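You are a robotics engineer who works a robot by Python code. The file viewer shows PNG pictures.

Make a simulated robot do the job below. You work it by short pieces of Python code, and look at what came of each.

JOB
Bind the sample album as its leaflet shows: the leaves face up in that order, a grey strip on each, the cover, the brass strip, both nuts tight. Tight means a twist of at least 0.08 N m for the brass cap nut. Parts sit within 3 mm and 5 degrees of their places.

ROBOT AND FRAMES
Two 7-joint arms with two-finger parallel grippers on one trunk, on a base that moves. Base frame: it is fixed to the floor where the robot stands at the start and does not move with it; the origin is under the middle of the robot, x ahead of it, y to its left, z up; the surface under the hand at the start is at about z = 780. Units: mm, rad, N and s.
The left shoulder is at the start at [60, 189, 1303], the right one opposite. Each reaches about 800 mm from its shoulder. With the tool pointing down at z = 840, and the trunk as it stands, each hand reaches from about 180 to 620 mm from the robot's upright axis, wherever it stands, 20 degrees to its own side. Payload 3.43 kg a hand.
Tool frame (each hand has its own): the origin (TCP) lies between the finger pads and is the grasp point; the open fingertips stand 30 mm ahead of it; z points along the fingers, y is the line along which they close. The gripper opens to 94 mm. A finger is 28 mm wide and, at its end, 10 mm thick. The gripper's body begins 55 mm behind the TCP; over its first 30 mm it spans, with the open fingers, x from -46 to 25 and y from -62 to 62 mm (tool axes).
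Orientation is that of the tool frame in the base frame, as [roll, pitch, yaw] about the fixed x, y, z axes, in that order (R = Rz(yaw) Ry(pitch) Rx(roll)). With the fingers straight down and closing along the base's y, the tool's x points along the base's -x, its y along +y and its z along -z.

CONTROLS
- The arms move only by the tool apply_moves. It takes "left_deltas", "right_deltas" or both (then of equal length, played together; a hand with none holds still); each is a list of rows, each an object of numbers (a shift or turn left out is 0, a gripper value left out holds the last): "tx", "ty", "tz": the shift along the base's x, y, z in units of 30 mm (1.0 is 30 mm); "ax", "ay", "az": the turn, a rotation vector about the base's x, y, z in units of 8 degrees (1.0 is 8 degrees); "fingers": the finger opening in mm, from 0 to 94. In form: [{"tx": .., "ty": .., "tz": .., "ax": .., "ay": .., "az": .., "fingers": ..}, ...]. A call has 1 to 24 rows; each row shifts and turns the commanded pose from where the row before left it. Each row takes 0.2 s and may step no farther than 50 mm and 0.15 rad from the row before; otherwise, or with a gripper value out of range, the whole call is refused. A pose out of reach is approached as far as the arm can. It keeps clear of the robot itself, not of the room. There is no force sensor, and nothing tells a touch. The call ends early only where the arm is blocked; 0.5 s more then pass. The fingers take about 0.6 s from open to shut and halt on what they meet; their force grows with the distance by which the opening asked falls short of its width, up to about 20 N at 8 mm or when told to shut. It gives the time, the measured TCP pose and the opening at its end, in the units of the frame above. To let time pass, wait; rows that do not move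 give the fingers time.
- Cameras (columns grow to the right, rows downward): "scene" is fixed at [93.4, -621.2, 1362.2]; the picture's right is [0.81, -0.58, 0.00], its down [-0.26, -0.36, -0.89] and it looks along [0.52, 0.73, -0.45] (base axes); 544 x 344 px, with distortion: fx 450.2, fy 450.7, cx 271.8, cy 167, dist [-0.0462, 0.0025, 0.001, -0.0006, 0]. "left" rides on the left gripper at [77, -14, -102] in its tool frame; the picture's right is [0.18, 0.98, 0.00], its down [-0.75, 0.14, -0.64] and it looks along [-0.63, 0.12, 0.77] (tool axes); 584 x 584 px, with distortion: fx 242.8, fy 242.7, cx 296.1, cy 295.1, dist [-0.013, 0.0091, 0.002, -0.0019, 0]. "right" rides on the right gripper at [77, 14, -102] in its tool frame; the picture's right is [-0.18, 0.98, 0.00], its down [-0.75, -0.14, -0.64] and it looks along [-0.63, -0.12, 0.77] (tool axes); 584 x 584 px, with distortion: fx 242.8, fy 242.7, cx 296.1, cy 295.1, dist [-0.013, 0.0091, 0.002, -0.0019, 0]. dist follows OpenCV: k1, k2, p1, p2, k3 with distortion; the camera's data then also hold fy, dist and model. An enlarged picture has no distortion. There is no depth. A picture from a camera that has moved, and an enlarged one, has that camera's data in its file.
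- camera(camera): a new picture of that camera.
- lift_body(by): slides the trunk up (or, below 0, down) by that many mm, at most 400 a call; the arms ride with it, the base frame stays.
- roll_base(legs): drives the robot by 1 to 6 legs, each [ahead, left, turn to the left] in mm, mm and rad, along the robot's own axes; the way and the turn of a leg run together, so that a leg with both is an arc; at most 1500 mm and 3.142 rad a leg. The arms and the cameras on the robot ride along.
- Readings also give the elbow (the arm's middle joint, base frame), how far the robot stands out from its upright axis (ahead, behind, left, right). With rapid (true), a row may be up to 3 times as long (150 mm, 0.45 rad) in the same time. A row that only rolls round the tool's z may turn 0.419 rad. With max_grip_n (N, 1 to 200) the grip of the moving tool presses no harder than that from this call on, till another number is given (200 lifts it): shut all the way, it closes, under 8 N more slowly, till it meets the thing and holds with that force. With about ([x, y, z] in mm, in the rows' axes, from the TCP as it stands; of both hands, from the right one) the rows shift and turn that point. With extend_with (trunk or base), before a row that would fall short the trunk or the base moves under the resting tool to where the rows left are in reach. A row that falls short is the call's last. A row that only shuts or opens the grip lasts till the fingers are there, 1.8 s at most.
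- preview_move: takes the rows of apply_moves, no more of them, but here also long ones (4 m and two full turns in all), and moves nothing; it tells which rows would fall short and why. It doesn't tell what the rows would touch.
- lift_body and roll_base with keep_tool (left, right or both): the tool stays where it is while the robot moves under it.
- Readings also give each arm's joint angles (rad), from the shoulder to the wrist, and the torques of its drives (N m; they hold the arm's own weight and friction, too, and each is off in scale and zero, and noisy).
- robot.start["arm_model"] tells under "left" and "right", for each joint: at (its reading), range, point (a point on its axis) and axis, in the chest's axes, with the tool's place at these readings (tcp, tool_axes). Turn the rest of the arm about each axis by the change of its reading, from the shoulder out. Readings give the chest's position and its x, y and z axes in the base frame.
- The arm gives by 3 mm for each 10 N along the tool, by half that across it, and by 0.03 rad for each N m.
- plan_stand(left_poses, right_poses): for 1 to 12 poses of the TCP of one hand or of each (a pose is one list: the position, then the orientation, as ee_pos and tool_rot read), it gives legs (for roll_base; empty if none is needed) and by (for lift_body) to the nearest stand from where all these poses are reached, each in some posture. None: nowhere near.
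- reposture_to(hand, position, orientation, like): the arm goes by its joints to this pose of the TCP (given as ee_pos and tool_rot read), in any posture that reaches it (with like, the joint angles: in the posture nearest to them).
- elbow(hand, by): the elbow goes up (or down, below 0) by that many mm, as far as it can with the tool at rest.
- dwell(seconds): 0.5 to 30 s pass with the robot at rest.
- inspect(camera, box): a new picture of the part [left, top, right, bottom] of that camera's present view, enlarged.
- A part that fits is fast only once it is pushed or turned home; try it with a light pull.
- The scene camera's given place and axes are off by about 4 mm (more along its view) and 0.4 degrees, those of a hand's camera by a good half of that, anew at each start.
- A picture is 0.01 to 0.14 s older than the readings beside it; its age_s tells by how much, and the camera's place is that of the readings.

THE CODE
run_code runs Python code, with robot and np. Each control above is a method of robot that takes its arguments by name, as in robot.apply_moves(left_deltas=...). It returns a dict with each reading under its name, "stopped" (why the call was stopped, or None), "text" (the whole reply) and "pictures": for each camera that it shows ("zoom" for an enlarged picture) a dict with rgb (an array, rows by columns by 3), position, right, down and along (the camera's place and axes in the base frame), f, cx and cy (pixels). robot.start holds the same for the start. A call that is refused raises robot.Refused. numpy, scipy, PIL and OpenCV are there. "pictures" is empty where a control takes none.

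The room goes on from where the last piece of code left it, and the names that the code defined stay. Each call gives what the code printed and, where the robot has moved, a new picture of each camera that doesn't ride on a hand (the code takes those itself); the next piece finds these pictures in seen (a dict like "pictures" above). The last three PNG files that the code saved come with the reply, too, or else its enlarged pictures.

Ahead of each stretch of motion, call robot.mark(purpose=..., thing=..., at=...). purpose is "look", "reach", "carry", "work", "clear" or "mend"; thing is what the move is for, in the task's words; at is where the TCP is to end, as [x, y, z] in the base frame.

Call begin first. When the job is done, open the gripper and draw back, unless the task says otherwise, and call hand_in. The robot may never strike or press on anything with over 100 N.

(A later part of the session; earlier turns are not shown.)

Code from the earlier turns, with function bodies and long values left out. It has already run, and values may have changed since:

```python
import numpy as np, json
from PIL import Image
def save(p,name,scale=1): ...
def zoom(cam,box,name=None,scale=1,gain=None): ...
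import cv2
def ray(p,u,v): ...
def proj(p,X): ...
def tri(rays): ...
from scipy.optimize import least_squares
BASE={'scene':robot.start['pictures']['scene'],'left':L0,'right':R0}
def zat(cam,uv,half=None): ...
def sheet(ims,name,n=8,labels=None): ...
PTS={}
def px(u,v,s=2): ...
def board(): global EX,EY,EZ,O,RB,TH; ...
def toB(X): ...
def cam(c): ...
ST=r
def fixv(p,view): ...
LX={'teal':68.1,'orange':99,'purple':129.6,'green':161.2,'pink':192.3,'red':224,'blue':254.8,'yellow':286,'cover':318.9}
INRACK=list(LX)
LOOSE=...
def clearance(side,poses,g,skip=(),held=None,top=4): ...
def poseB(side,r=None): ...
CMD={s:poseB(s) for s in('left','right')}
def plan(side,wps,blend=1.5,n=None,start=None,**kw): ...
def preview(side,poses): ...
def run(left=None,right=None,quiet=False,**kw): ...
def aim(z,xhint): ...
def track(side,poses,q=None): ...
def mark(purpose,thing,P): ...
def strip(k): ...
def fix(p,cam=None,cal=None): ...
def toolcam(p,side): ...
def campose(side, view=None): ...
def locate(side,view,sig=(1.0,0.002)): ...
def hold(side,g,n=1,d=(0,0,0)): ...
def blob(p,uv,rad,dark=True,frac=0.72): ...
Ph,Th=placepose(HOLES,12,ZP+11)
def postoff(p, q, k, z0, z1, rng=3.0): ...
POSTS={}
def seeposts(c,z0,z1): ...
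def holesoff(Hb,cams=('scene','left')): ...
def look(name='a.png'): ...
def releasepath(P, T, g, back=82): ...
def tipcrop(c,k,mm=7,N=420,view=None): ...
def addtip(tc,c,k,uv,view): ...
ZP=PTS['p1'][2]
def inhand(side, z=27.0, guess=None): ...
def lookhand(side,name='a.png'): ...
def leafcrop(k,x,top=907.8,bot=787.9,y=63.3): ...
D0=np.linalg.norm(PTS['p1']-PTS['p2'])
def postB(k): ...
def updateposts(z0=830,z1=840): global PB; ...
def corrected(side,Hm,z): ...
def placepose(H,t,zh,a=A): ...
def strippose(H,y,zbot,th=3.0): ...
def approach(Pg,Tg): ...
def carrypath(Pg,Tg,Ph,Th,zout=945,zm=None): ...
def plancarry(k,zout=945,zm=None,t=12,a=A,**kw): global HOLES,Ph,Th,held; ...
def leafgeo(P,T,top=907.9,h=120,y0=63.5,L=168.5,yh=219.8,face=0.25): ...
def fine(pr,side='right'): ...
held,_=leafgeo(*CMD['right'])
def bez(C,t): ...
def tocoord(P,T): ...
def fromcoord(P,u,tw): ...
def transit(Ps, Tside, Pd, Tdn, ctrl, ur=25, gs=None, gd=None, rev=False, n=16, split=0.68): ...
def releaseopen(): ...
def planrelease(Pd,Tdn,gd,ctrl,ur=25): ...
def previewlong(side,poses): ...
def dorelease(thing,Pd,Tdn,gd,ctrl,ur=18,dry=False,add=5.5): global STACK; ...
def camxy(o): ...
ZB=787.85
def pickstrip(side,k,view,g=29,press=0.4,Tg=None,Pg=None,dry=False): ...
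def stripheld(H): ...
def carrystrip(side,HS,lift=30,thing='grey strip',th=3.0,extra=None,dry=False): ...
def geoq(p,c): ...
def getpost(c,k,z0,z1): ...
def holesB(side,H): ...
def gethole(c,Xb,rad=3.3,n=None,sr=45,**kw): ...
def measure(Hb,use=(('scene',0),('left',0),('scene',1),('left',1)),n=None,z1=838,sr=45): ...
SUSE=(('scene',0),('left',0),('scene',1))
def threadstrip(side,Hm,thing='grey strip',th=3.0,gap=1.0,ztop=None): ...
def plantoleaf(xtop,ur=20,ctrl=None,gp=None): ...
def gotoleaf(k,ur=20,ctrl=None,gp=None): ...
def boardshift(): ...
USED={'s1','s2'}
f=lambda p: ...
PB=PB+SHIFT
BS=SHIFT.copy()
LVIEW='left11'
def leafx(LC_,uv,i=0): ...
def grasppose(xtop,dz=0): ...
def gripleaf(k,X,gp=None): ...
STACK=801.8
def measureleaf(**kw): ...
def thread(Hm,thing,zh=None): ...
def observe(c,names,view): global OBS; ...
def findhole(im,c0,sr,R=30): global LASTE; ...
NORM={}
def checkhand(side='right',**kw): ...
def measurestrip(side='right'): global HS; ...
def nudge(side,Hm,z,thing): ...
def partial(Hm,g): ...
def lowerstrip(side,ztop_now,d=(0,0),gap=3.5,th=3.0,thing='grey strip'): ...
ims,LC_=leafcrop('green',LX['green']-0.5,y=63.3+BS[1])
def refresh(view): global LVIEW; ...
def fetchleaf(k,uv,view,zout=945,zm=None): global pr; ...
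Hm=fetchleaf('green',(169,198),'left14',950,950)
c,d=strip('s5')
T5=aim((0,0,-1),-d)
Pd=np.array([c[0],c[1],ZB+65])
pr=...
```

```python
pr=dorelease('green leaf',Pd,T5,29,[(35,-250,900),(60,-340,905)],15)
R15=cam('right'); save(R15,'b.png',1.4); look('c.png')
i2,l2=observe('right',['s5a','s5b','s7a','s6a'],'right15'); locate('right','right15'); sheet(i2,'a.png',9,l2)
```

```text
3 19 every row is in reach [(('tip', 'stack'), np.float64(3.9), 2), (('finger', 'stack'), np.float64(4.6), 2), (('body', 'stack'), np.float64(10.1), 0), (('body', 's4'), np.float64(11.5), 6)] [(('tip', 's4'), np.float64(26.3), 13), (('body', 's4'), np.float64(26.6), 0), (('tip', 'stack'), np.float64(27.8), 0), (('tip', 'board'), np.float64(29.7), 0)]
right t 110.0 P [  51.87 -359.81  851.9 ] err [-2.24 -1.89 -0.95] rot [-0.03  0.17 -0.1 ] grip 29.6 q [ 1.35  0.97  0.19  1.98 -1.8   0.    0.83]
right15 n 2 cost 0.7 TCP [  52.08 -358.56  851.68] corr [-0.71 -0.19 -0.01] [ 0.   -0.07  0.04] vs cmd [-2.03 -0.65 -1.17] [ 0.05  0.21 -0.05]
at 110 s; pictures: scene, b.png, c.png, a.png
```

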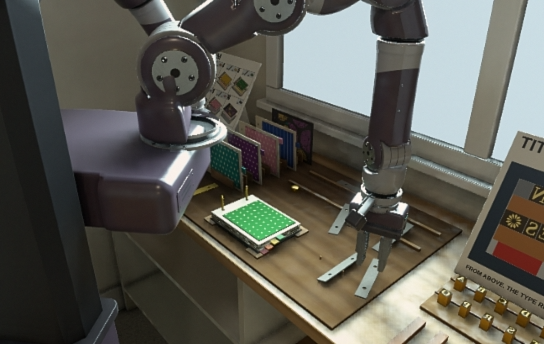

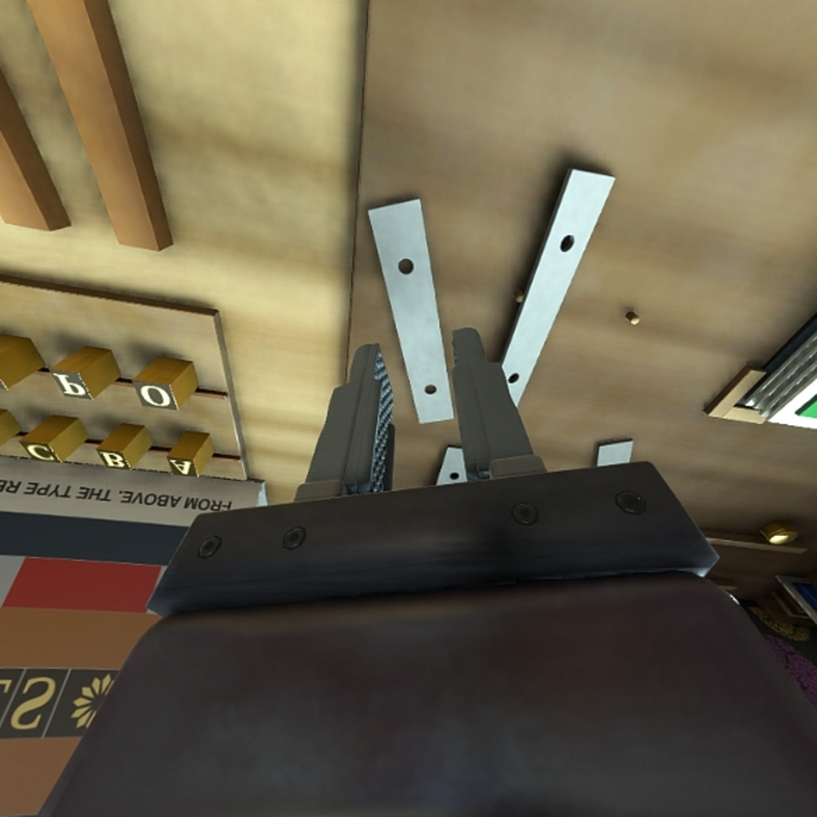

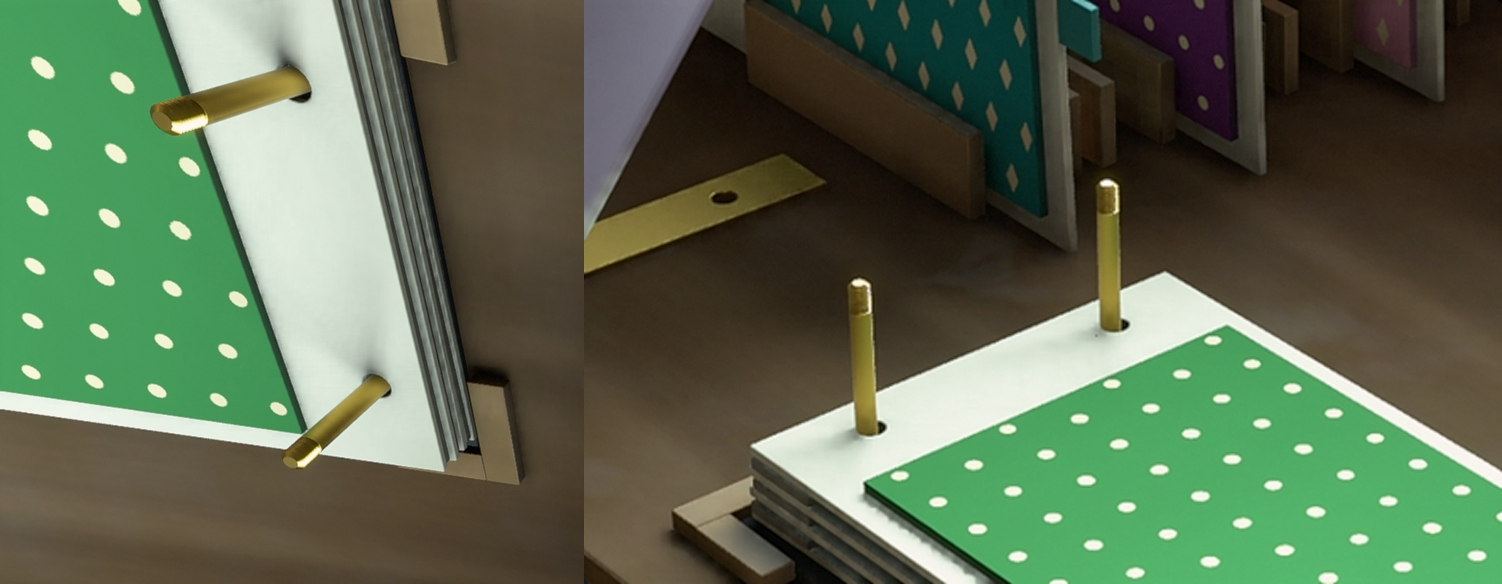

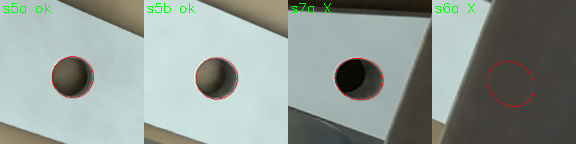

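```python
RP=zoom('right',[335,110,475,300],'b.png',1.6,0.8); RPv=fixv(RP,'right15')
SQ=zoom('scene',[310,245,380,289],'c.png',1.6,0.8)
r=pickstrip('right','s5','right15'); HS=checkhand(); USED.add('s5')
if 20<ST['right_gripper_width']<22:
    pr=carrystrip('right',HS); Hm=measurestrip()
```

```text
6 every row is in reach [(('tip', 'board'), np.float64(-0.4), 5), (('tip', 's4'), np.float64(16.0), 3), (('finger', 's4'), np.float64(18.8), 5), (('finger', 'board'), np.float64(29.6), 5), (('finger', 's7'), np.float64(71.0), 5)]
right t 112.0 P [  56.48 -358.83  816.5 ] err [ 2.37 -0.91 -0.95] rot [ 0.09 -0.33  0.25] grip 21.0 q [ 1.34  0.94  0.46  1.73 -1.79 -0.01  0.82]
in hand [ 37.31   0.25  27.   -32.41   0.06  27.  ] spacing 69.72 z by spacing 27.27
14 every row is in reach [(('held', 'post1'), np.float64(2.7), 24), (('held', 'post2'), np.float64(2.7), 24), (('held', 's4'), np.float64(13.6), 1), (('tip', 'post2'), np.float64(16.3), 21), (('tip', 's4'), np.float64(16.3), 1), (('held', 'board'), np.float64(18.1), 0)]
right t 115.2 P [  5.53  -1.13 887.1 ] err [3.15 1.62 4.13] rot [-0.15 -0.34  0.21] grip 21.0 q [ 0.08  0.52  0.75  1.87 -0.85  0.01  1.51]
in hand [ 36.94   0.01  27.   -32.46   0.08  27.  ] spacing 69.40 z by spacing 27.85
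scene post 0 0.04 2.55
scene post 1 0.04 2.6
left post 0 -0.5 2.4
left post 1 -0.46 2.4
off [3.02 1.19 2.87 5.95] z [855.71 849.7 ] planned [855.12 855.12] res [-0.01 -3.91 -0.75 -4.02 -0.93  7.02 -8.6 ]
at 115 s; pictures: scene, b.png, c.png, a.png
```

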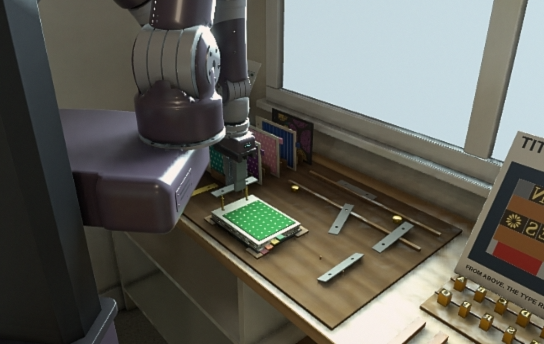

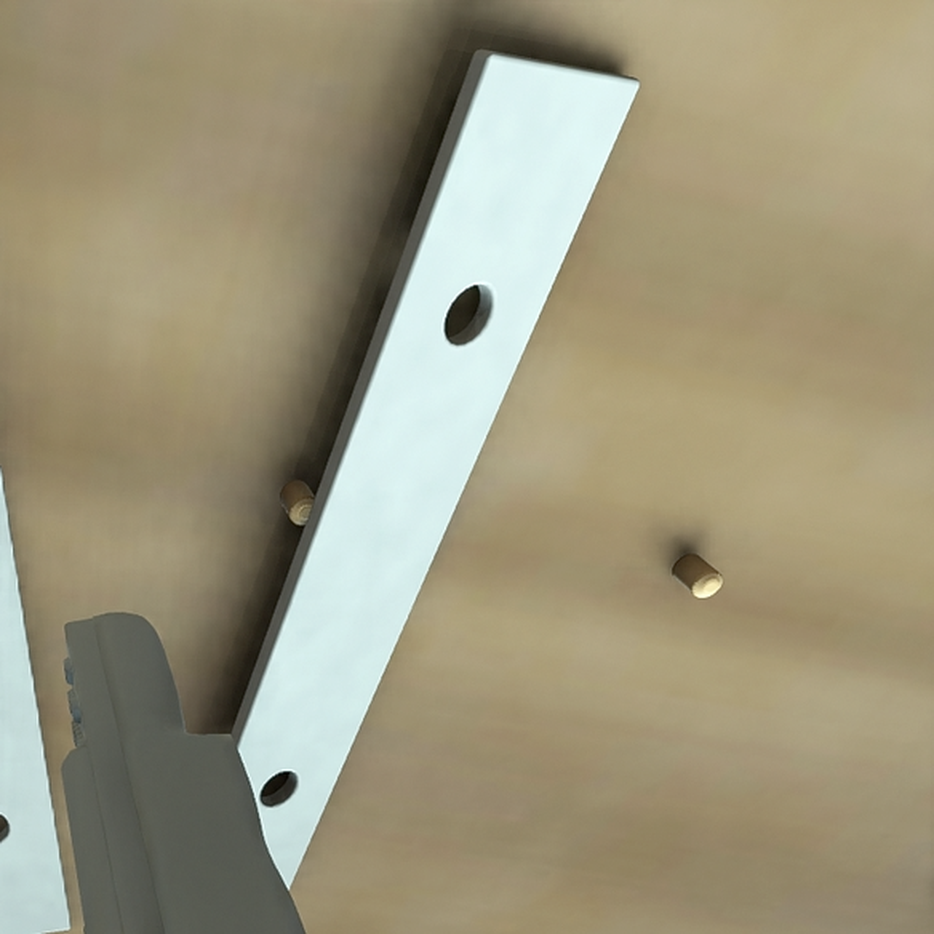

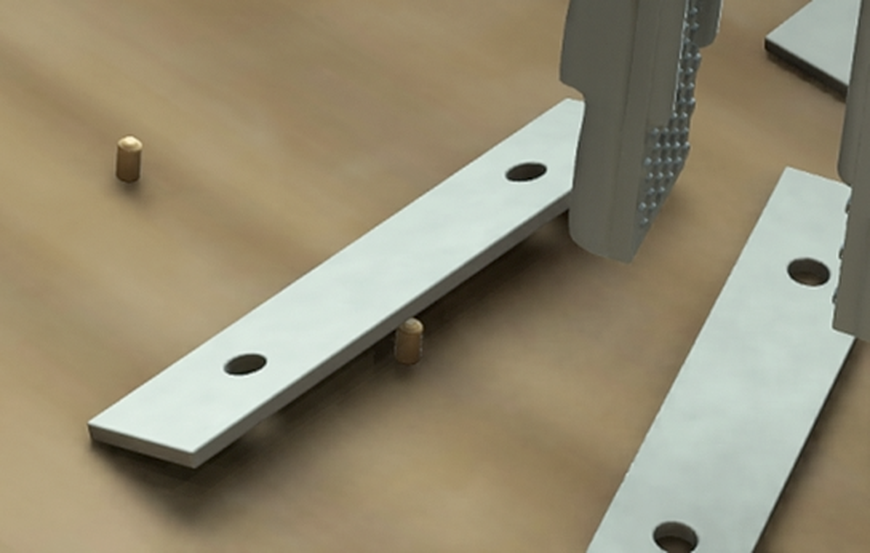

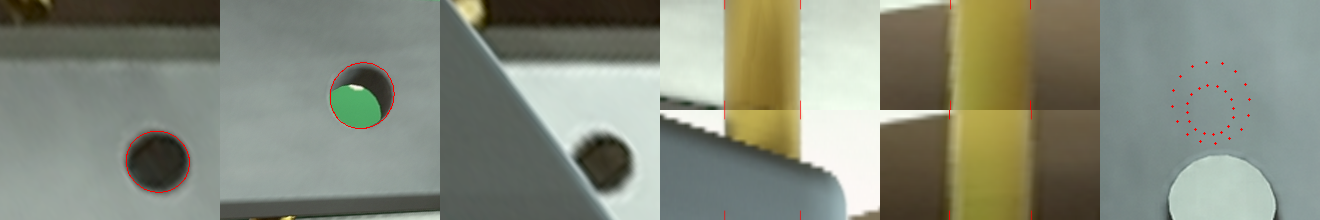

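```python
SENT={s:(CMD[s][0].copy(),CMD[s][1].copy()) for s in CMD}; LOG=[]
_run=run
def run(left=None,right=None,**kw):
    old={s:CMD[s] for s in CMD}; r=_run(left=left,right=right,**kw)
    for s in CMD: SENT[s]=(SENT[s][0]+CMD[s][0]-old[s][0],CMD[s][1]@old[s][1].T@SENT[s][1])
    LOG.append((r['time_s'],SENT['right'][0].copy(),poseB('right')[0],np.array(r['right_joint angles'])))
    return r
def measure(Hb,use=(('scene',0),('left',0),('scene',1),('left',1)),n=None,z1=838,sr=57,yaw=None):
    cam('left'); pv=seeposts('left',min(STACK+4,z1-4),z1); rays=[];ims=[]
    if ('left',1) not in use: POSTS['left',1]=POSTS['left',0]
    for c,k in use:
        (o,d),im,_=gethole(c,Hb[k],n=n,sr=sr); e=LASTE; ims.append(im); po,nn=POSTS[c,k]
        if e is None or min(e[1])<52 or max(e[1])>70: print('dropped',c,k); continue
        rays.append((k,toB(o-po*nn),RB.T@d))
    def model(x):
        u=np.array([np.cos(x[3]),np.sin(x[3]),x[4]]); return np.array([x[:3]-u*D0/2,x[:3]+u*D0/2])
    def f(x):
        Hh=model(x); r=[]
        for k,o,d in rays:
            nn=np.array([-d[1],d[0],0]); nn/=np.linalg.norm(nn); r+=[(Hh[k]-o)@nn/0.12,(Hh[k]-o)@np.cross(d,nn)/0.5]
        return np.r_[r,x[4]/0.012,0 if yaw is None else (x[3]-yaw)/0.004]
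    s=least_squares(f,np.r_[Hb.mean(0),0,0]); Hm=model(s.x)
    print('off',(Hm-PB)[:,:2].ravel(),'z',Hm[:,2],'planned',Hb[:,2],'res',s.fun)
    Image.fromarray(np.hstack(ims+[cv2.resize(np.vstack(pv),(220,220))])).save('a.png'); return Hm
def measurestrip(side='right',use=SUSE):
    global HS
    cam(side); HS,_=inhand(side); pv=seeposts('scene',min(STACK+6,835),839)
    P,T=campose(side); X=P+HS@T.T; X=X[np.argsort(X[:,0])]; print('by hand camera',(X-PB).ravel()); d=X[1]-X[0]
    Hm=measure(X,use,yaw=np.arctan2(d[1],d[0]))
    a_=np.array(Image.open('a.png')); Image.fromarray(np.hstack([a_,cv2.resize(np.vstack(pv),(220,220)),tipcrop(side,0,N=220)[0]])).save('a.png'); return Hm
Hm=measurestrip(use=SUSE[:2]); lookhand('right','b.png')
```

```text
in hand [ 36.95   0.01  27.   -32.46   0.08  27.  ] spacing 69.41 z by spacing 27.84
scene post 0 0.06 2.6
scene post 1 0.04 2.6
by hand camera [  3.06   0.35 858.33   3.06   1.05 858.8 ]
left post 0 -0.5 2.4
left post 1 -0.46 2.4
off [3.08 1.23 3.08 1.93] z [858.19 858.19] planned [858.33 858.8 ] res [-0.16  0.5  -0.13 -0.64  0.    0.  ]
at 115 s; pictures: a.png, b.png
```

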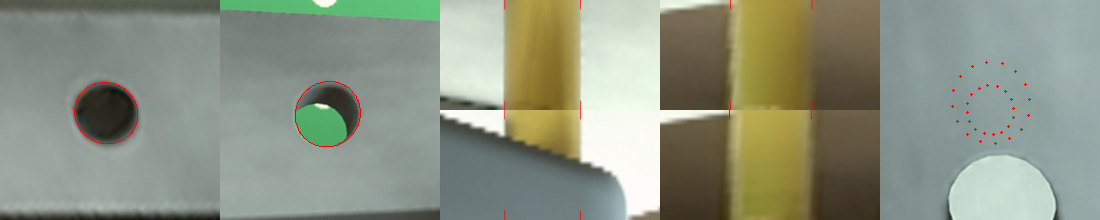

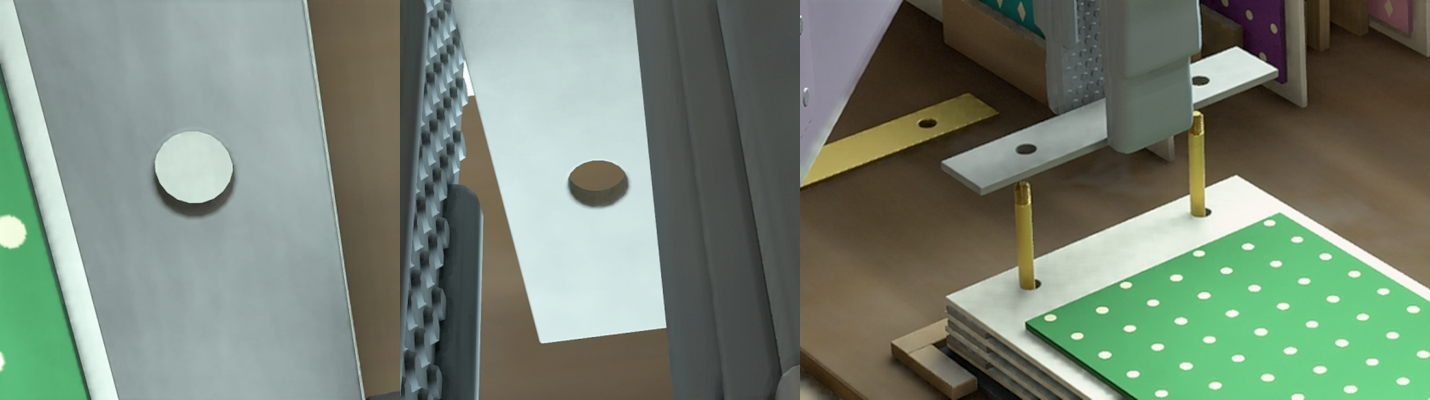

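```python
Pa,Ta=corrected('right',partial(Hm,0.65),Hm[:,2].mean()-0.8); Pb=Pa-[0,0,Hm[:,2].mean()-0.8-(ZP+6.0)]
pr=plan('right',[(Pa,Ta,None,.1),(Pb,Ta,None,.08)],blend=0.6); mark('carry','grey strip',Pb); r=run(right=pr); Hm=measurestrip()
```

```text
right t 116.0 P [  2.31  -2.34 881.4 ] err [1.94 1.44 2.93] rot [-0.21 -0.29  0.18] grip 21.0 q [ 0.07  0.5   0.8   1.83 -0.84  0.01  1.51]
in hand [ 36.97  -0.04  27.   -32.46   0.08  27.  ] spacing 69.43 z by spacing 27.81
scene post 0 0.06 2.6
scene post 1 0.04 2.6
by hand camera [  0.56  -1.5  853.21   0.56  -1.57 853.59]
left post 0 -0.46 2.4
left post 1 -0.36 2.4
off [0.94 0.21 0.94 0.08] z [854.05 853.96] planned [853.21 853.59] res [-0.22  0.08 -0.06 -0.2   0.16  0.08 -0.11 -0.25]
at 116 s; pictures: scene, a.png
```

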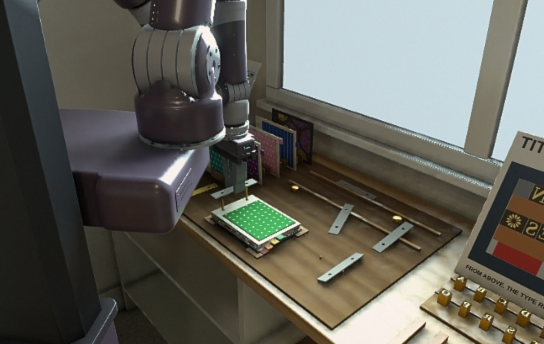

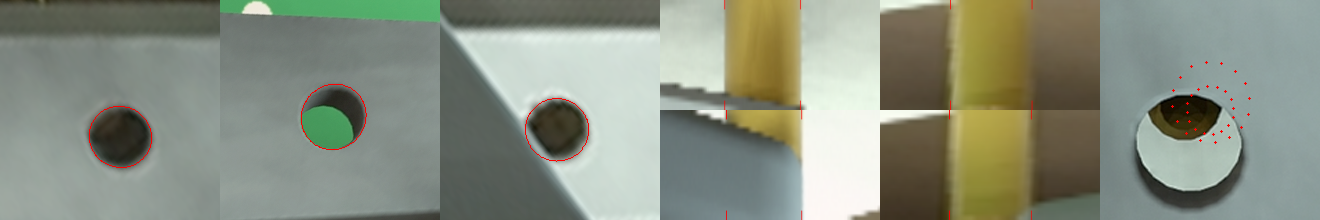

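```python
print(STACK); r=threadstrip('right',partial(Hm,0.6),gap=3.5)
print(campose('right')[0],SENT['right'][0],CMD['right'][0])
```

```text
812.8
right t 117.6 P [  2.49  -3.56 845.6 ] err [2.69 0.3  1.83] rot [-0.03 -0.23  0.18] grip 21.2 q [ 0.08  0.5   1.01  1.62 -0.84  0.01  1.5 ]
[  1.93  -4.71 844.67] [ -0.2   -3.86 843.77] [ -0.2   -3.86 843.77]
at 118 s; pictures: scene, a.png
```

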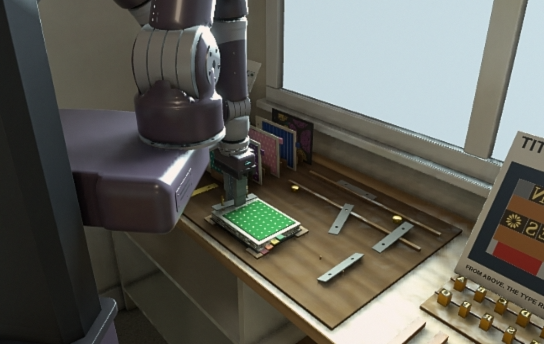

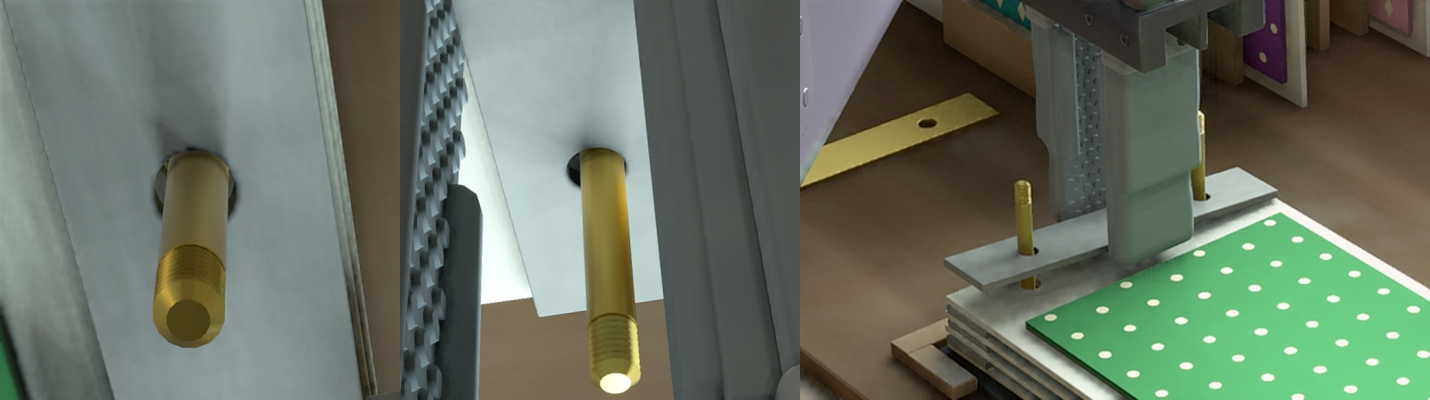

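```python
CMD['right']=(CMD['right'][0]+[2.0,-0.2,1.4],CMD['right'][1])
LOOSE['lefthand']=((-130,10),(87,190),(875,1200)); LOOSE['leftwrist']=((-65,31),(90,186),(980,1200))
gotoleaf('teal',ctrl=[(80,-95,960),(35,-35,935)],gp=grasppose(LX['teal'],3))
ims,LC_=leafcrop('teal',LX['teal'],y=63.3+BS[1]); sheet(ims,'b.png'); look()
```

```text
20 every row is in reach [(('tip', 'stack'), np.float64(10.1), 0), (('finger', 'post2'), np.float64(16.4), 0), (('tip', 'post2'), np.float64(17.9), 1), (('finger', 'post1'), np.float64(19.8), 0), (('tip', 'post1'), np.float64(21.4), 0), (('tip', 'board'), np.float64(35.1), 0)]
right t 123.3 P [ 66.33 -51.83 939.7 ] err [ 0.45 -0.25  0.53] rot [ 0.36 -0.28 -0.11] grip 17.2 q [ 0.98  0.63  1.02  1.48 -1.8  -1.19 -0.03]
at 123 s; pictures: scene, b.png, a.png
```

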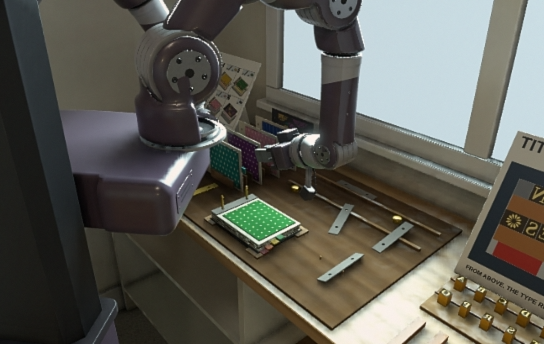

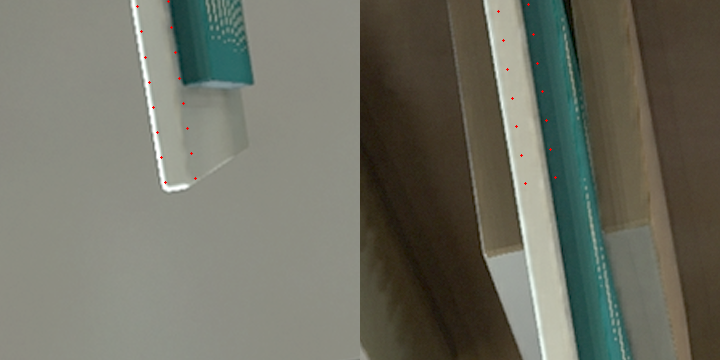

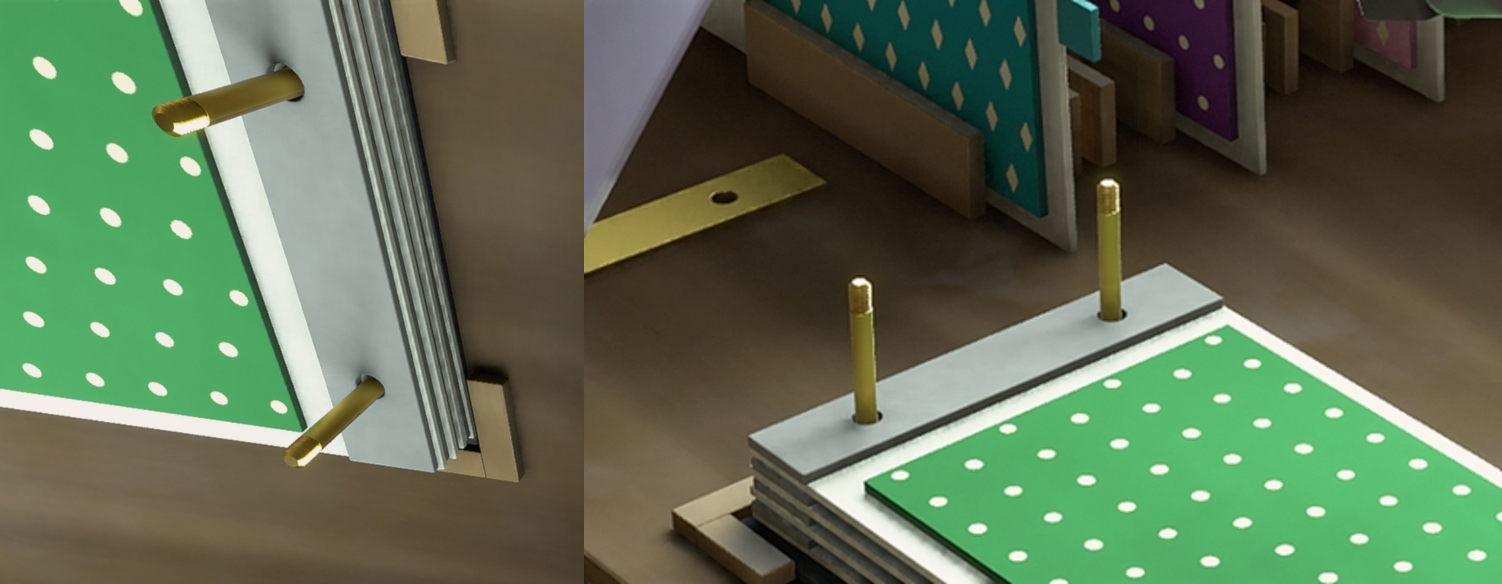

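```python
def fetchleaf(k,uv,view,zout=945,zm=None,dz=0):
    global pr
    refresh(view); X=leafx(LC_,uv); gripleaf(k,X,grasppose(X[0]-dz*.025,X[2]-907.9+dz))
    if not 8<ST['right_gripper_width']<10.5: print('GRIP?'); return
    pr=plancarry(k,zout=zout,zm=zm,y0=63.5+BS[1],yh=219.8+BS[1],top=908.6)
    cl=clearance('right',fine(pr)[3:-7],9,held=held,top=5); print(cl)
    if cl[0][1]<3 or 'every row' not in preview('right',pr): print('NOT RUN'); return
    mark('carry',k+' leaf',Ph); run(right=pr); return measureleaf()
def env():
    E={'board':((-95,344),(-394,242),(700,ZB)),'sill':((360,420),(-1500,420),(877,902)),'frame':((380,420),(-1500,400),(902,951)),'wall':((403,500),(-1500,800),(700,2000)),
     'rail1':((196,204),(-373,27),(780,796.5)),'rail2':((276,283),(-373,27),(780,796.5)),'post1':((-38,-32),(-5.5,0.5),(780,848.5)),'post2':((32,38),(-5.5,0.5),(780,848.5)),
     'title':((210,360),(-800,-449),(780,1045)),'leaflet':((158,300),(266,700),(780,1080)),'stack':((-62,62),(-173,10),(780,STACK)),'corners':((-74,75),(-174,21),(780,793))}
    for k in INRACK: E[k]=((LX[k]-3,LX[k]+3),(47,230),(780,917 if k=='cover' else 910))
    E.update(LOOSE); return E
Hm=fetchleaf('teal',(176,189),'left16',962,957,dz=3)
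```

```text
['br1 X', 'br2 X', 's8a X', 's8b ok', 's6b X']
left16 n 1 cost 0.1 TCP [-17.51 138.28 904.98] corr [-0.07 -0.27  0.02] [ 0.02 -0.01  0.02] vs cmd [-0.51 -1.72 -0.02] [0.12 0.02 0.32]
scene 0 -0.06 2.6; left 0 -0.5 2.4; scene 1 -0.16 2.6; left 1 -0.5 2.4; 
posts [-35.09  -3.1   34.78  -3.2 ] spacing 69.98
corner [ 68.53  61.4  908.47]
8 every row is in reach [(('cam', 'stack'), np.float64(10.9), 7), (('body', 'purple'), np.float64(12.5), 7), (('cam', 'post2'), np.float64(25.1), 7), (('cam', 'corners'), np.float64(30.7), 7), (('finger', 'lefthand'), np.float64(34.2), 6), (('finger', 'purple'), np.float64(35.6), 7)]
right t 125.8 P [ 65.93  88.6  882.2 ] err [-1.73  1.1  -1.37] rot [-0.01  0.1   0.04] grip 8.8 q [ 0.49  0.84  1.04  1.28 -1.3  -1.19 -0.05]
22 [  33.9  -130.64  884.05] every row is in reach
[(('held', 'post1'), np.float64(4.8), 20), (('held', 'post2'), np.float64(4.8), 20), (('held', 'stack'), np.float64(18.6), 2), (('held', 'board'), np.float64(21.1), 0), (('body', 'purple'), np.float64(26.4), 0), (('held', 'corners'), np.float64(29.4), 1), (('cam', 'stack'), np.float64(30.4), 0)]
[(('held', 'stack'), np.float64(14.0), 3), (('held', 'post2'), np.float64(16.3), 17), (('held', 'post1'), np.float64(20.6), 31), (('held', 'board'), np.float64(21.1), 0), (('body', 'purple'), np.float64(26.4), 0)]
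right t 130.7 P [  32.43 -131.86  883.1 ] err [-1.47 -1.21 -0.95] rot [-0.01 -0.06 -0.1 ] grip 8.7 q [ 1.16  1.22  0.58  1.25 -2.39 -1.44  1.71]
left post 0 0.24 2.4
left post 1 0.3 2.4
off [ 0.4  -1.15  0.4  -1.22] z [855.2  855.39] planned [856.7 856.7] res [-0.02 -0.4   0.39  0.7   0.31 -0.31 -0.2   0.18  0.22  0.  ]
at 131 s; pictures: scene, b.png, a.png
```

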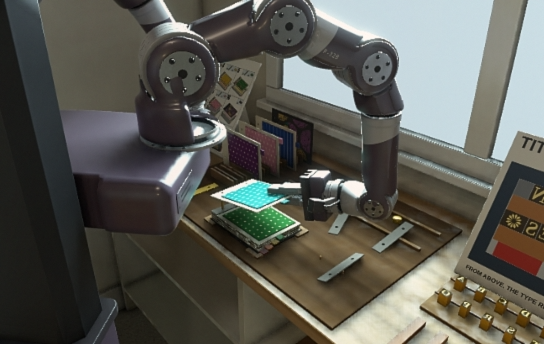

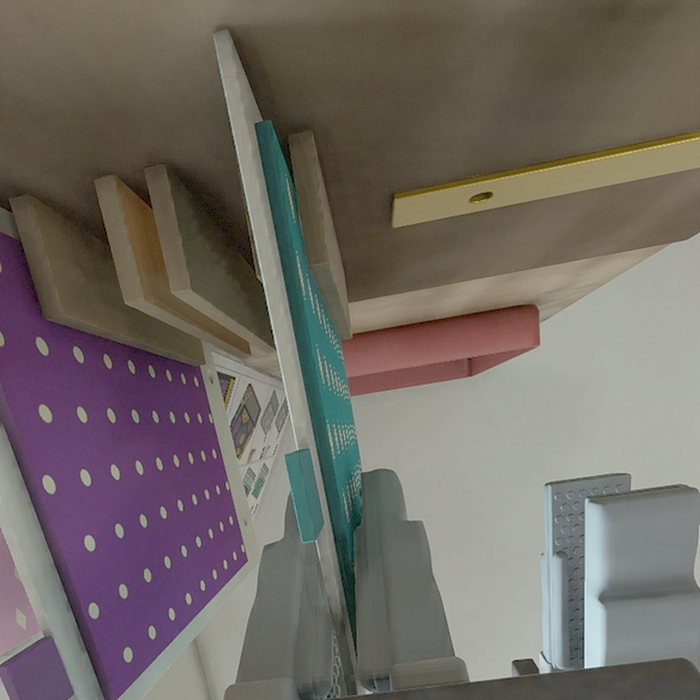

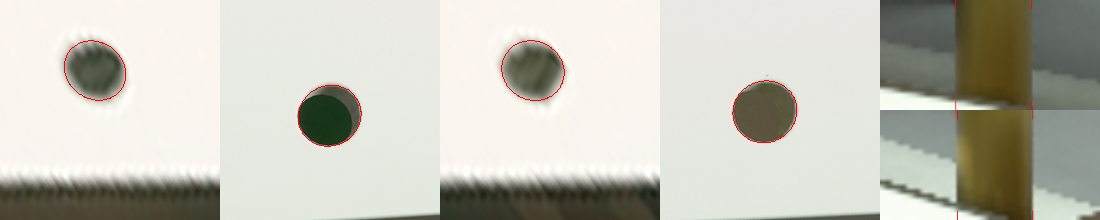

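```python
r=thread(partial(Hm,0.8),'teal leaf')
sq=fix(SQ,'scene'); G4={}
for n,a_,b_ in(('hi',(490,55),(192,454)),('lo',(639,82),(89,425)),('peg',(303,513),(411,326)),('peg2',(707,583),(129,145)),('a',(468,315),(245,364)),('b',(279,788),(526,172))):
    X,e=tri([ray(RPv,*px(*a_,1.6)),ray(sq,*px(*b_,1.6))]); G4[n]=toB(X); print(n,toB(X),np.round(e,2))
print(toB(PTS['s4a']),toB(PTS['s4b']))
u=G4['b']-G4['a']; u/=np.linalg.norm(u); w=G4['hi']-G4['lo']; print('roll',np.degrees(np.arcsin(w[2]/np.linalg.norm(w))),np.linalg.norm(w))
m=(G4['a']+G4['b'])/2; v=np.cross([0,0,1],u); print('peg rel',(G4['peg']-m)@u,(G4['peg']-m)@v,'edges',(G4['hi']-m)@v,(G4['lo']-m)@v)
```

```text
right t 132.4 P [  32.47 -130.35  849.1 ] err [-1.21 -0.49 -0.46] rot [ 0.11 -0.08 -0.1 ] grip 8.7 q [ 1.16  1.35  0.55  1.15 -2.39 -1.44  1.71]
hi [ -25.61 -315.87  798.05] [0.25 0.25]
lo [ -26.33 -295.64  790.96] [0.28 0.28]
peg [  25.49 -315.35  794.37] [0.15 0.15]
peg2 [  24.69 -255.88  794.83] [0.05 0.05]
a [  -1.42 -305.    794.99] [0.09 0.09]
b [  67.77 -302.98  795.38] [0.26 0.26]
[  -1.37 -305.17  794.82] [  68.46 -302.67  794.68]
roll 19.278626762024732 21.44885369564701
peg rel -8.021791666684765 -11.127359600745438 edges -10.167304932085296 10.07805618423709
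at 132 s; pictures: scene, a.png
```

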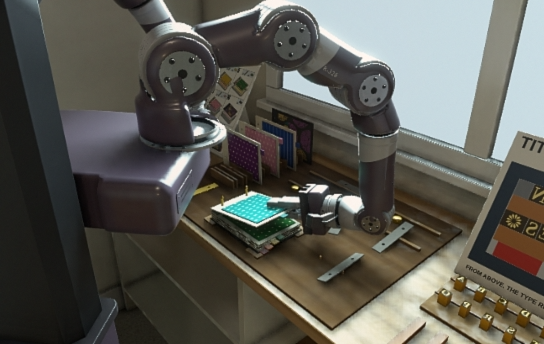

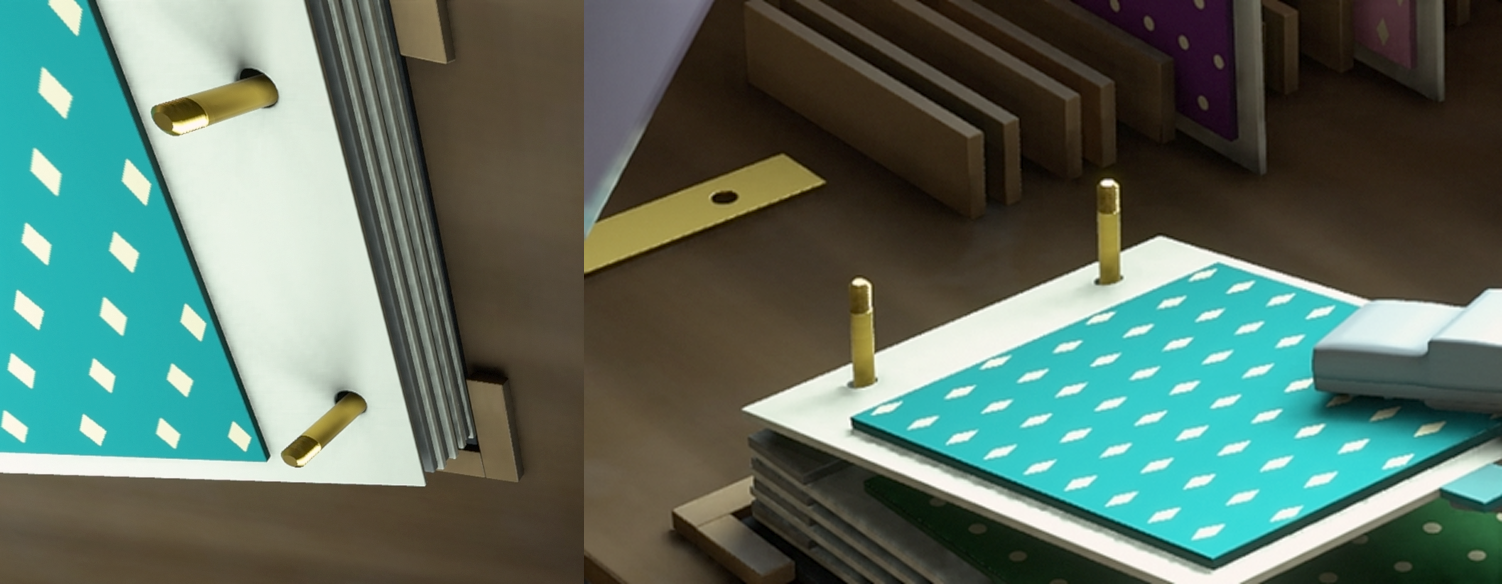

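```python
u4=np.array([u[0],u[1],0]); u4/=np.linalg.norm(u4); v4=np.cross([0,0,1],u4); m4=m.copy()
T4=aim((0,0,-1),-u4); P4=m4+11.5*u4+6*v4; P4[2]=ZB+30+0.2; Pd=P4+[0,0,36]; print(Pd)
nn=np.array([0,np.sin(np.radians(19.3)),np.cos(np.radians(19.3))]); NORM['s4']=nn
pr=dorelease('teal leaf',Pd,T4,40,[(35,-240,905),(45,-290,905)],15)
R17=cam('right'); save(R17,'b.png',1.4); look('c.png')
i2,l2=observe('right',['s4a','s4b','s7a','s6a'],'right17'); locate('right','right17'); sheet(i2,'a.png',9,l2)
```

```text
[  44.5  -297.66  854.05]
2 19 every row is in reach [(('tip', 'stack'), np.float64(4.0), 1), (('finger', 'stack'), np.float64(4.7), 1), (('body', 's4'), np.float64(14.8), 5), (('body', 'stack'), np.float64(15.2), 0)] [(('tip', 's4'), np.float64(22.3), 13), (('tip', 'stack'), np.float64(23.8), 0), (('body', 's4'), np.float64(29.4), 0), (('tip', 'board'), np.float64(34.9), 0)]
right t 138.0 P [  42.4  -297.07  854.3 ] err [-2.1   0.59  0.25] rot [ 0.03  0.06 -0.03] grip 40.5 q [ 1.19  0.59  0.79  1.76 -1.31  0.    0.84]
right17 n 2 cost 1.2 TCP [  42.61 -297.35  855.06] corr [ 0.83  0.59 -0.55] [-0.02  0.08 -0.05] vs cmd [-1.89  0.31  1.01] [ 0.05  0.15 -0.07]
at 138 s; pictures: scene, b.png, c.png, a.png
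```

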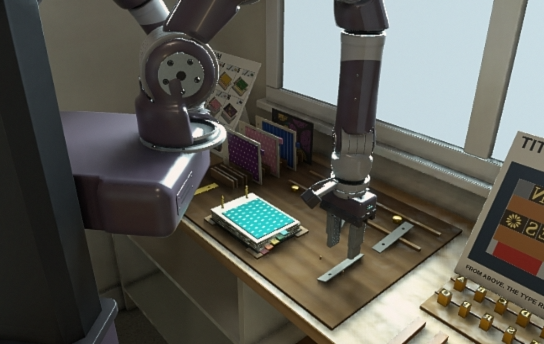

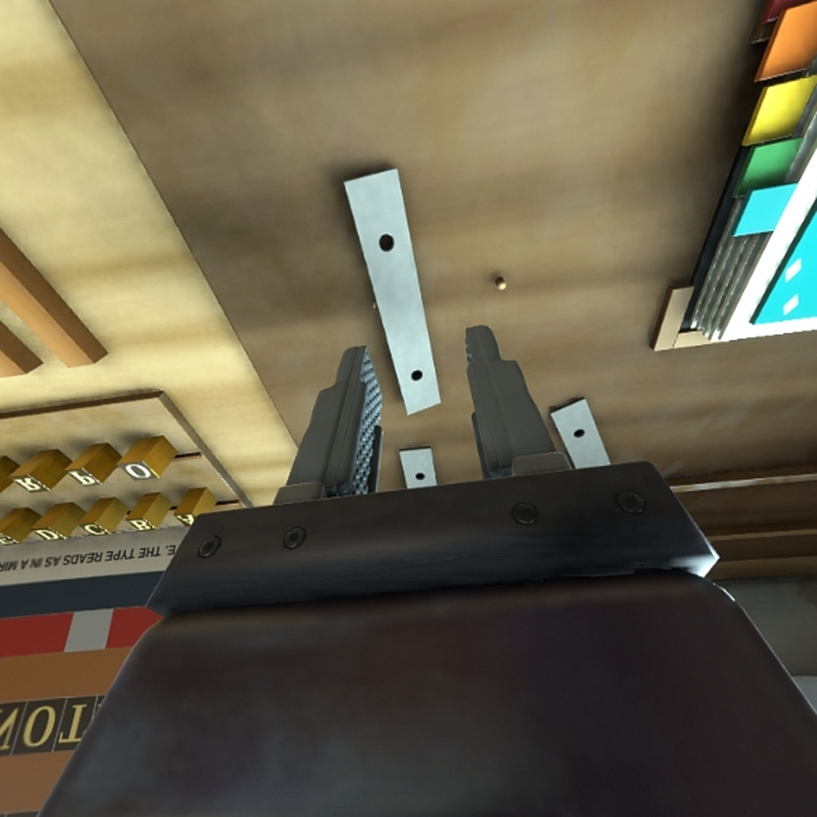

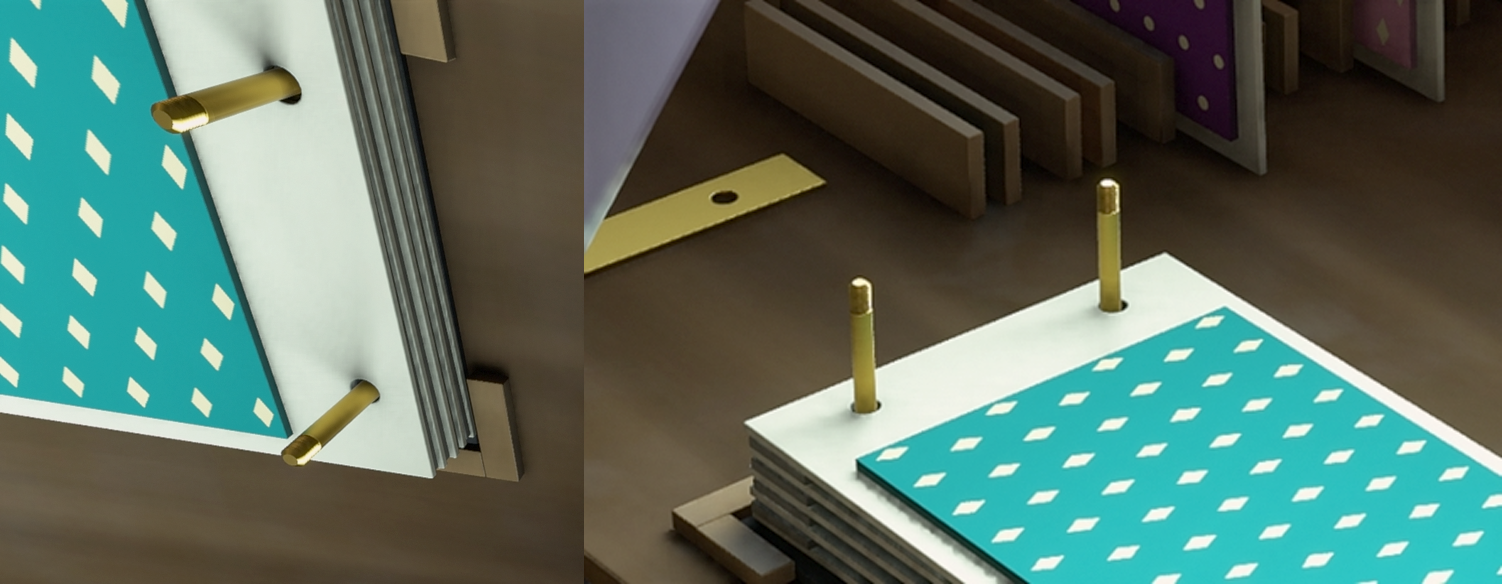

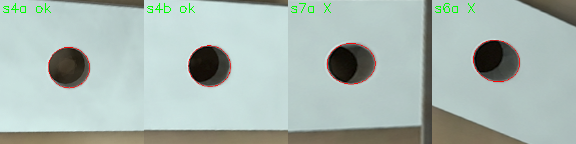

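```python
Pv_,Tv_=campose('right','right17'); CMD['right']=(CMD['right'][0]+(Pv_-CMD['right'][0])*[0.3,0.6,1.0],Tv_)
Pg=P4.copy(); Pg[2]=ZB+30-0.3
pr=plan('right',[(Pg+[0,0,11],T4,40,.33),(Pg,T4,40,.11)],blend=1.3); print(preview('right',pr))
mark('reach','grey strip',Pg); r=run(right=pr+[(Pg,T4,g) for g in(35,30,26,26)])
cam('right'); zoom('right',[190,110,390,345],'a.png',1.4,0.8); zoom('scene',[310,245,380,289],'b.png',1.4,0.8)
HS,_=inhand('right',guess=(46.5,-23.5))
```

```text
every row is in reach
right t 140.6 P [  44.87 -298.6   818.9 ] err [ 0.37 -0.94  1.35] rot [-0.03 -0.06 -0.03] grip 26.2 q [ 1.19  0.65  0.94  1.56 -1.3   0.    0.82]
in hand [ 46.17  -1.7   27.   -23.7   -0.79  27.  ] spacing 69.87 z by spacing 27.00
at 141 s; pictures: scene, a.png, b.png
```

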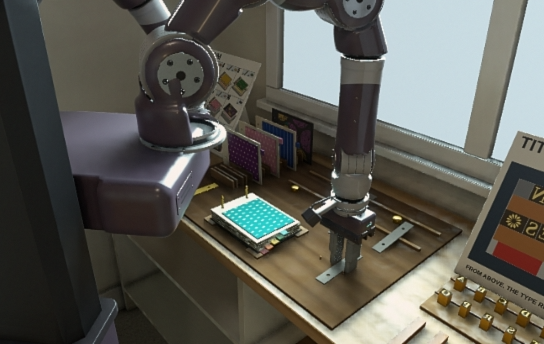

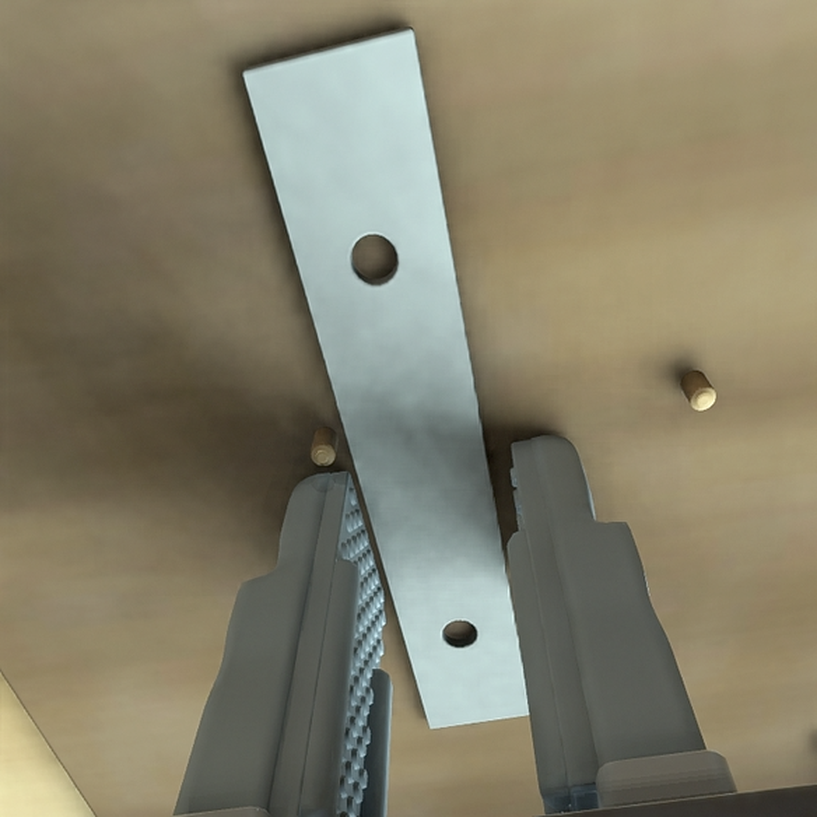

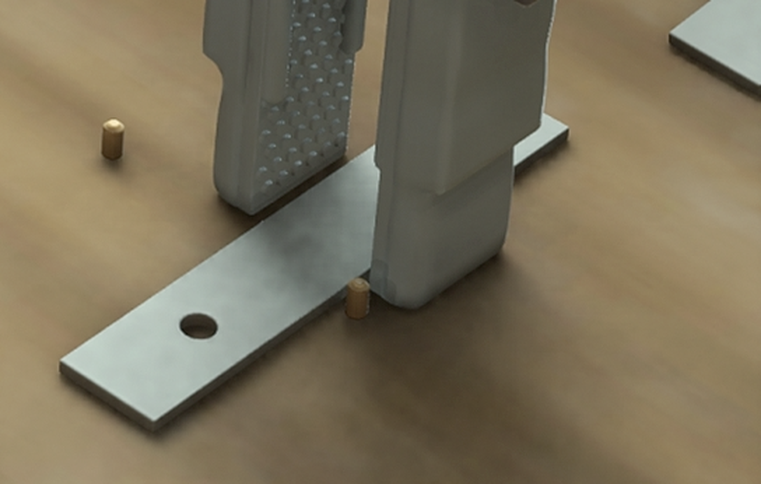

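```python
mark('reach','grey strip',Pg); r=run(right=[(Pg-[0,0,0.6],T4,26),(Pg-[0,0,0.6],T4,0),(Pg-[0,0,0.6],T4,0)]); cam('right')
HS=checkhand(guess=(46.2,-23.7)); USED.add('s4'); del LOOSE['s4']
def measurestrip(side='right',use=SUSE):
    global HS
    cam(side); HS,_=inhand(side,guess=HS[:,0]); pv=seeposts('scene',min(STACK+6,835),839)
    if use!=SUSE: POSTS['scene',1]=POSTS['scene',0]
    P,T=campose(side); X=P+HS@T.T; X=X[np.argsort(X[:,0])]; print('by hand camera',(X-PB).ravel()); d=X[1]-X[0]
    Hm=measure(X,use,yaw=np.arctan2(d[1],d[0]))
    a_=np.array(Image.open('a.png')); Image.fromarray(np.hstack([a_,cv2.resize(np.vstack(pv),(220,220)),tipcrop(side,0,N=220)[0]])).save('a.png'); return Hm
if 20<ST['right_gripper_width']<22:
    pr=carrystrip('right',HS); Hm=measurestrip(use=SUSE[:2])
```

```text
right t 141.5 P [  44.83 -299.    818.9 ] err [ 0.33 -1.34  1.95] rot [-0.03 -0.06 -0.03] grip 21.1 q [ 1.19  0.64  0.94  1.56 -1.3   0.    0.82]
in hand [ 46.25   0.28  27.   -23.79  -0.03  27.  ] spacing 70.04 z by spacing 26.70
12 every row is in reach [(('held', 'post1'), np.float64(4.2), 20), (('held', 'post2'), np.float64(4.2), 20), (('tip', 'post2'), np.float64(10.4), 20), (('tip', 'board'), np.float64(18.9), 0), (('held', 'board'), np.float64(19.2), 0), (('tip', 'stack'), np.float64(19.8), 6)]
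right t 144.3 P [ 11.3   -3.87 881.2 ] err [ 0.07 -0.6  -1.2 ] rot [ 0.04 -0.29  0.21] grip 20.9 q [ 0.1   0.55  0.69  1.89 -0.66  0.01  1.29]
in hand [ 46.29   0.63  27.   -23.89  -0.04  27.  ] spacing 70.18 z by spacing 26.44
scene post 0 -0.1 2.45
scene post 1 0.0 2.6
by hand camera [  0.24  -1.87 854.03   0.24  -2.02 854.3 ]
left post 0 0.16 2.4
left post 1 0.3 2.4
off [ 1.15 -0.68  1.15 -0.83] z [855.08 855.08] planned [854.03 854.3 ] res [-0.03  0.08 -0.02 -0.11 -0.    0.  ]
at 144 s; pictures: scene, a.png
```

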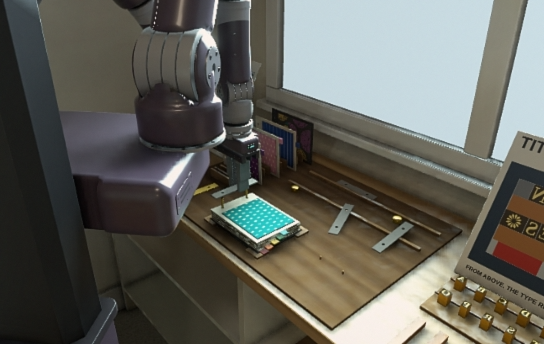

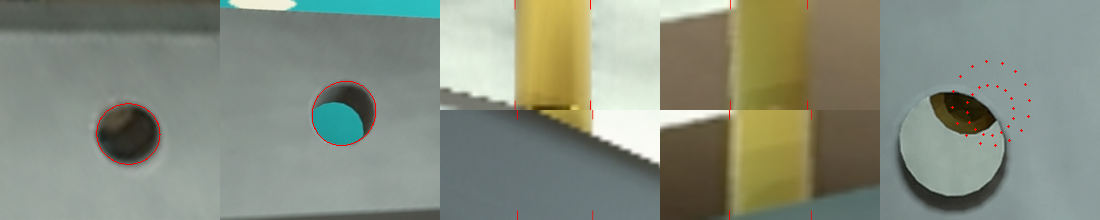

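```python
Hc=Hm.copy(); Hc[:,0]-=0.55; Hc[:,1]-=0.2
print(STACK); r=threadstrip('right',Hc,gap=3.5)
def lookhand(side,name='a.png'):
    cam(side); t=toolcam(BASE[side],side); ims=[]
    for x in HS[:,0]: ims.append(zat(side,proj(t,[x,0,27]),32)['rgb'])
    p2=zoom('scene',[200,170,270,226]); im=np.hstack([cv2.resize(i,(400,400),interpolation=cv2.INTER_AREA) for i in ims]+[cv2.resize(p2['rgb'],(630,400),interpolation=cv2.INTER_CUBIC)])
    Image.fromarray((255*(im/255.)**0.7).astype(np.uint8)).save(name)
lookhand('right')
```

```text
818.3
right t 145.8 P [ 11.85  -1.21 851.1 ] err [ 1.22  1.09 -1.02] rot [-0.09 -0.29  0.08] grip 20.9 q [ 0.09  0.55  0.89  1.69 -0.65  0.01  1.29]
at 146 s; pictures: scene, a.png
```

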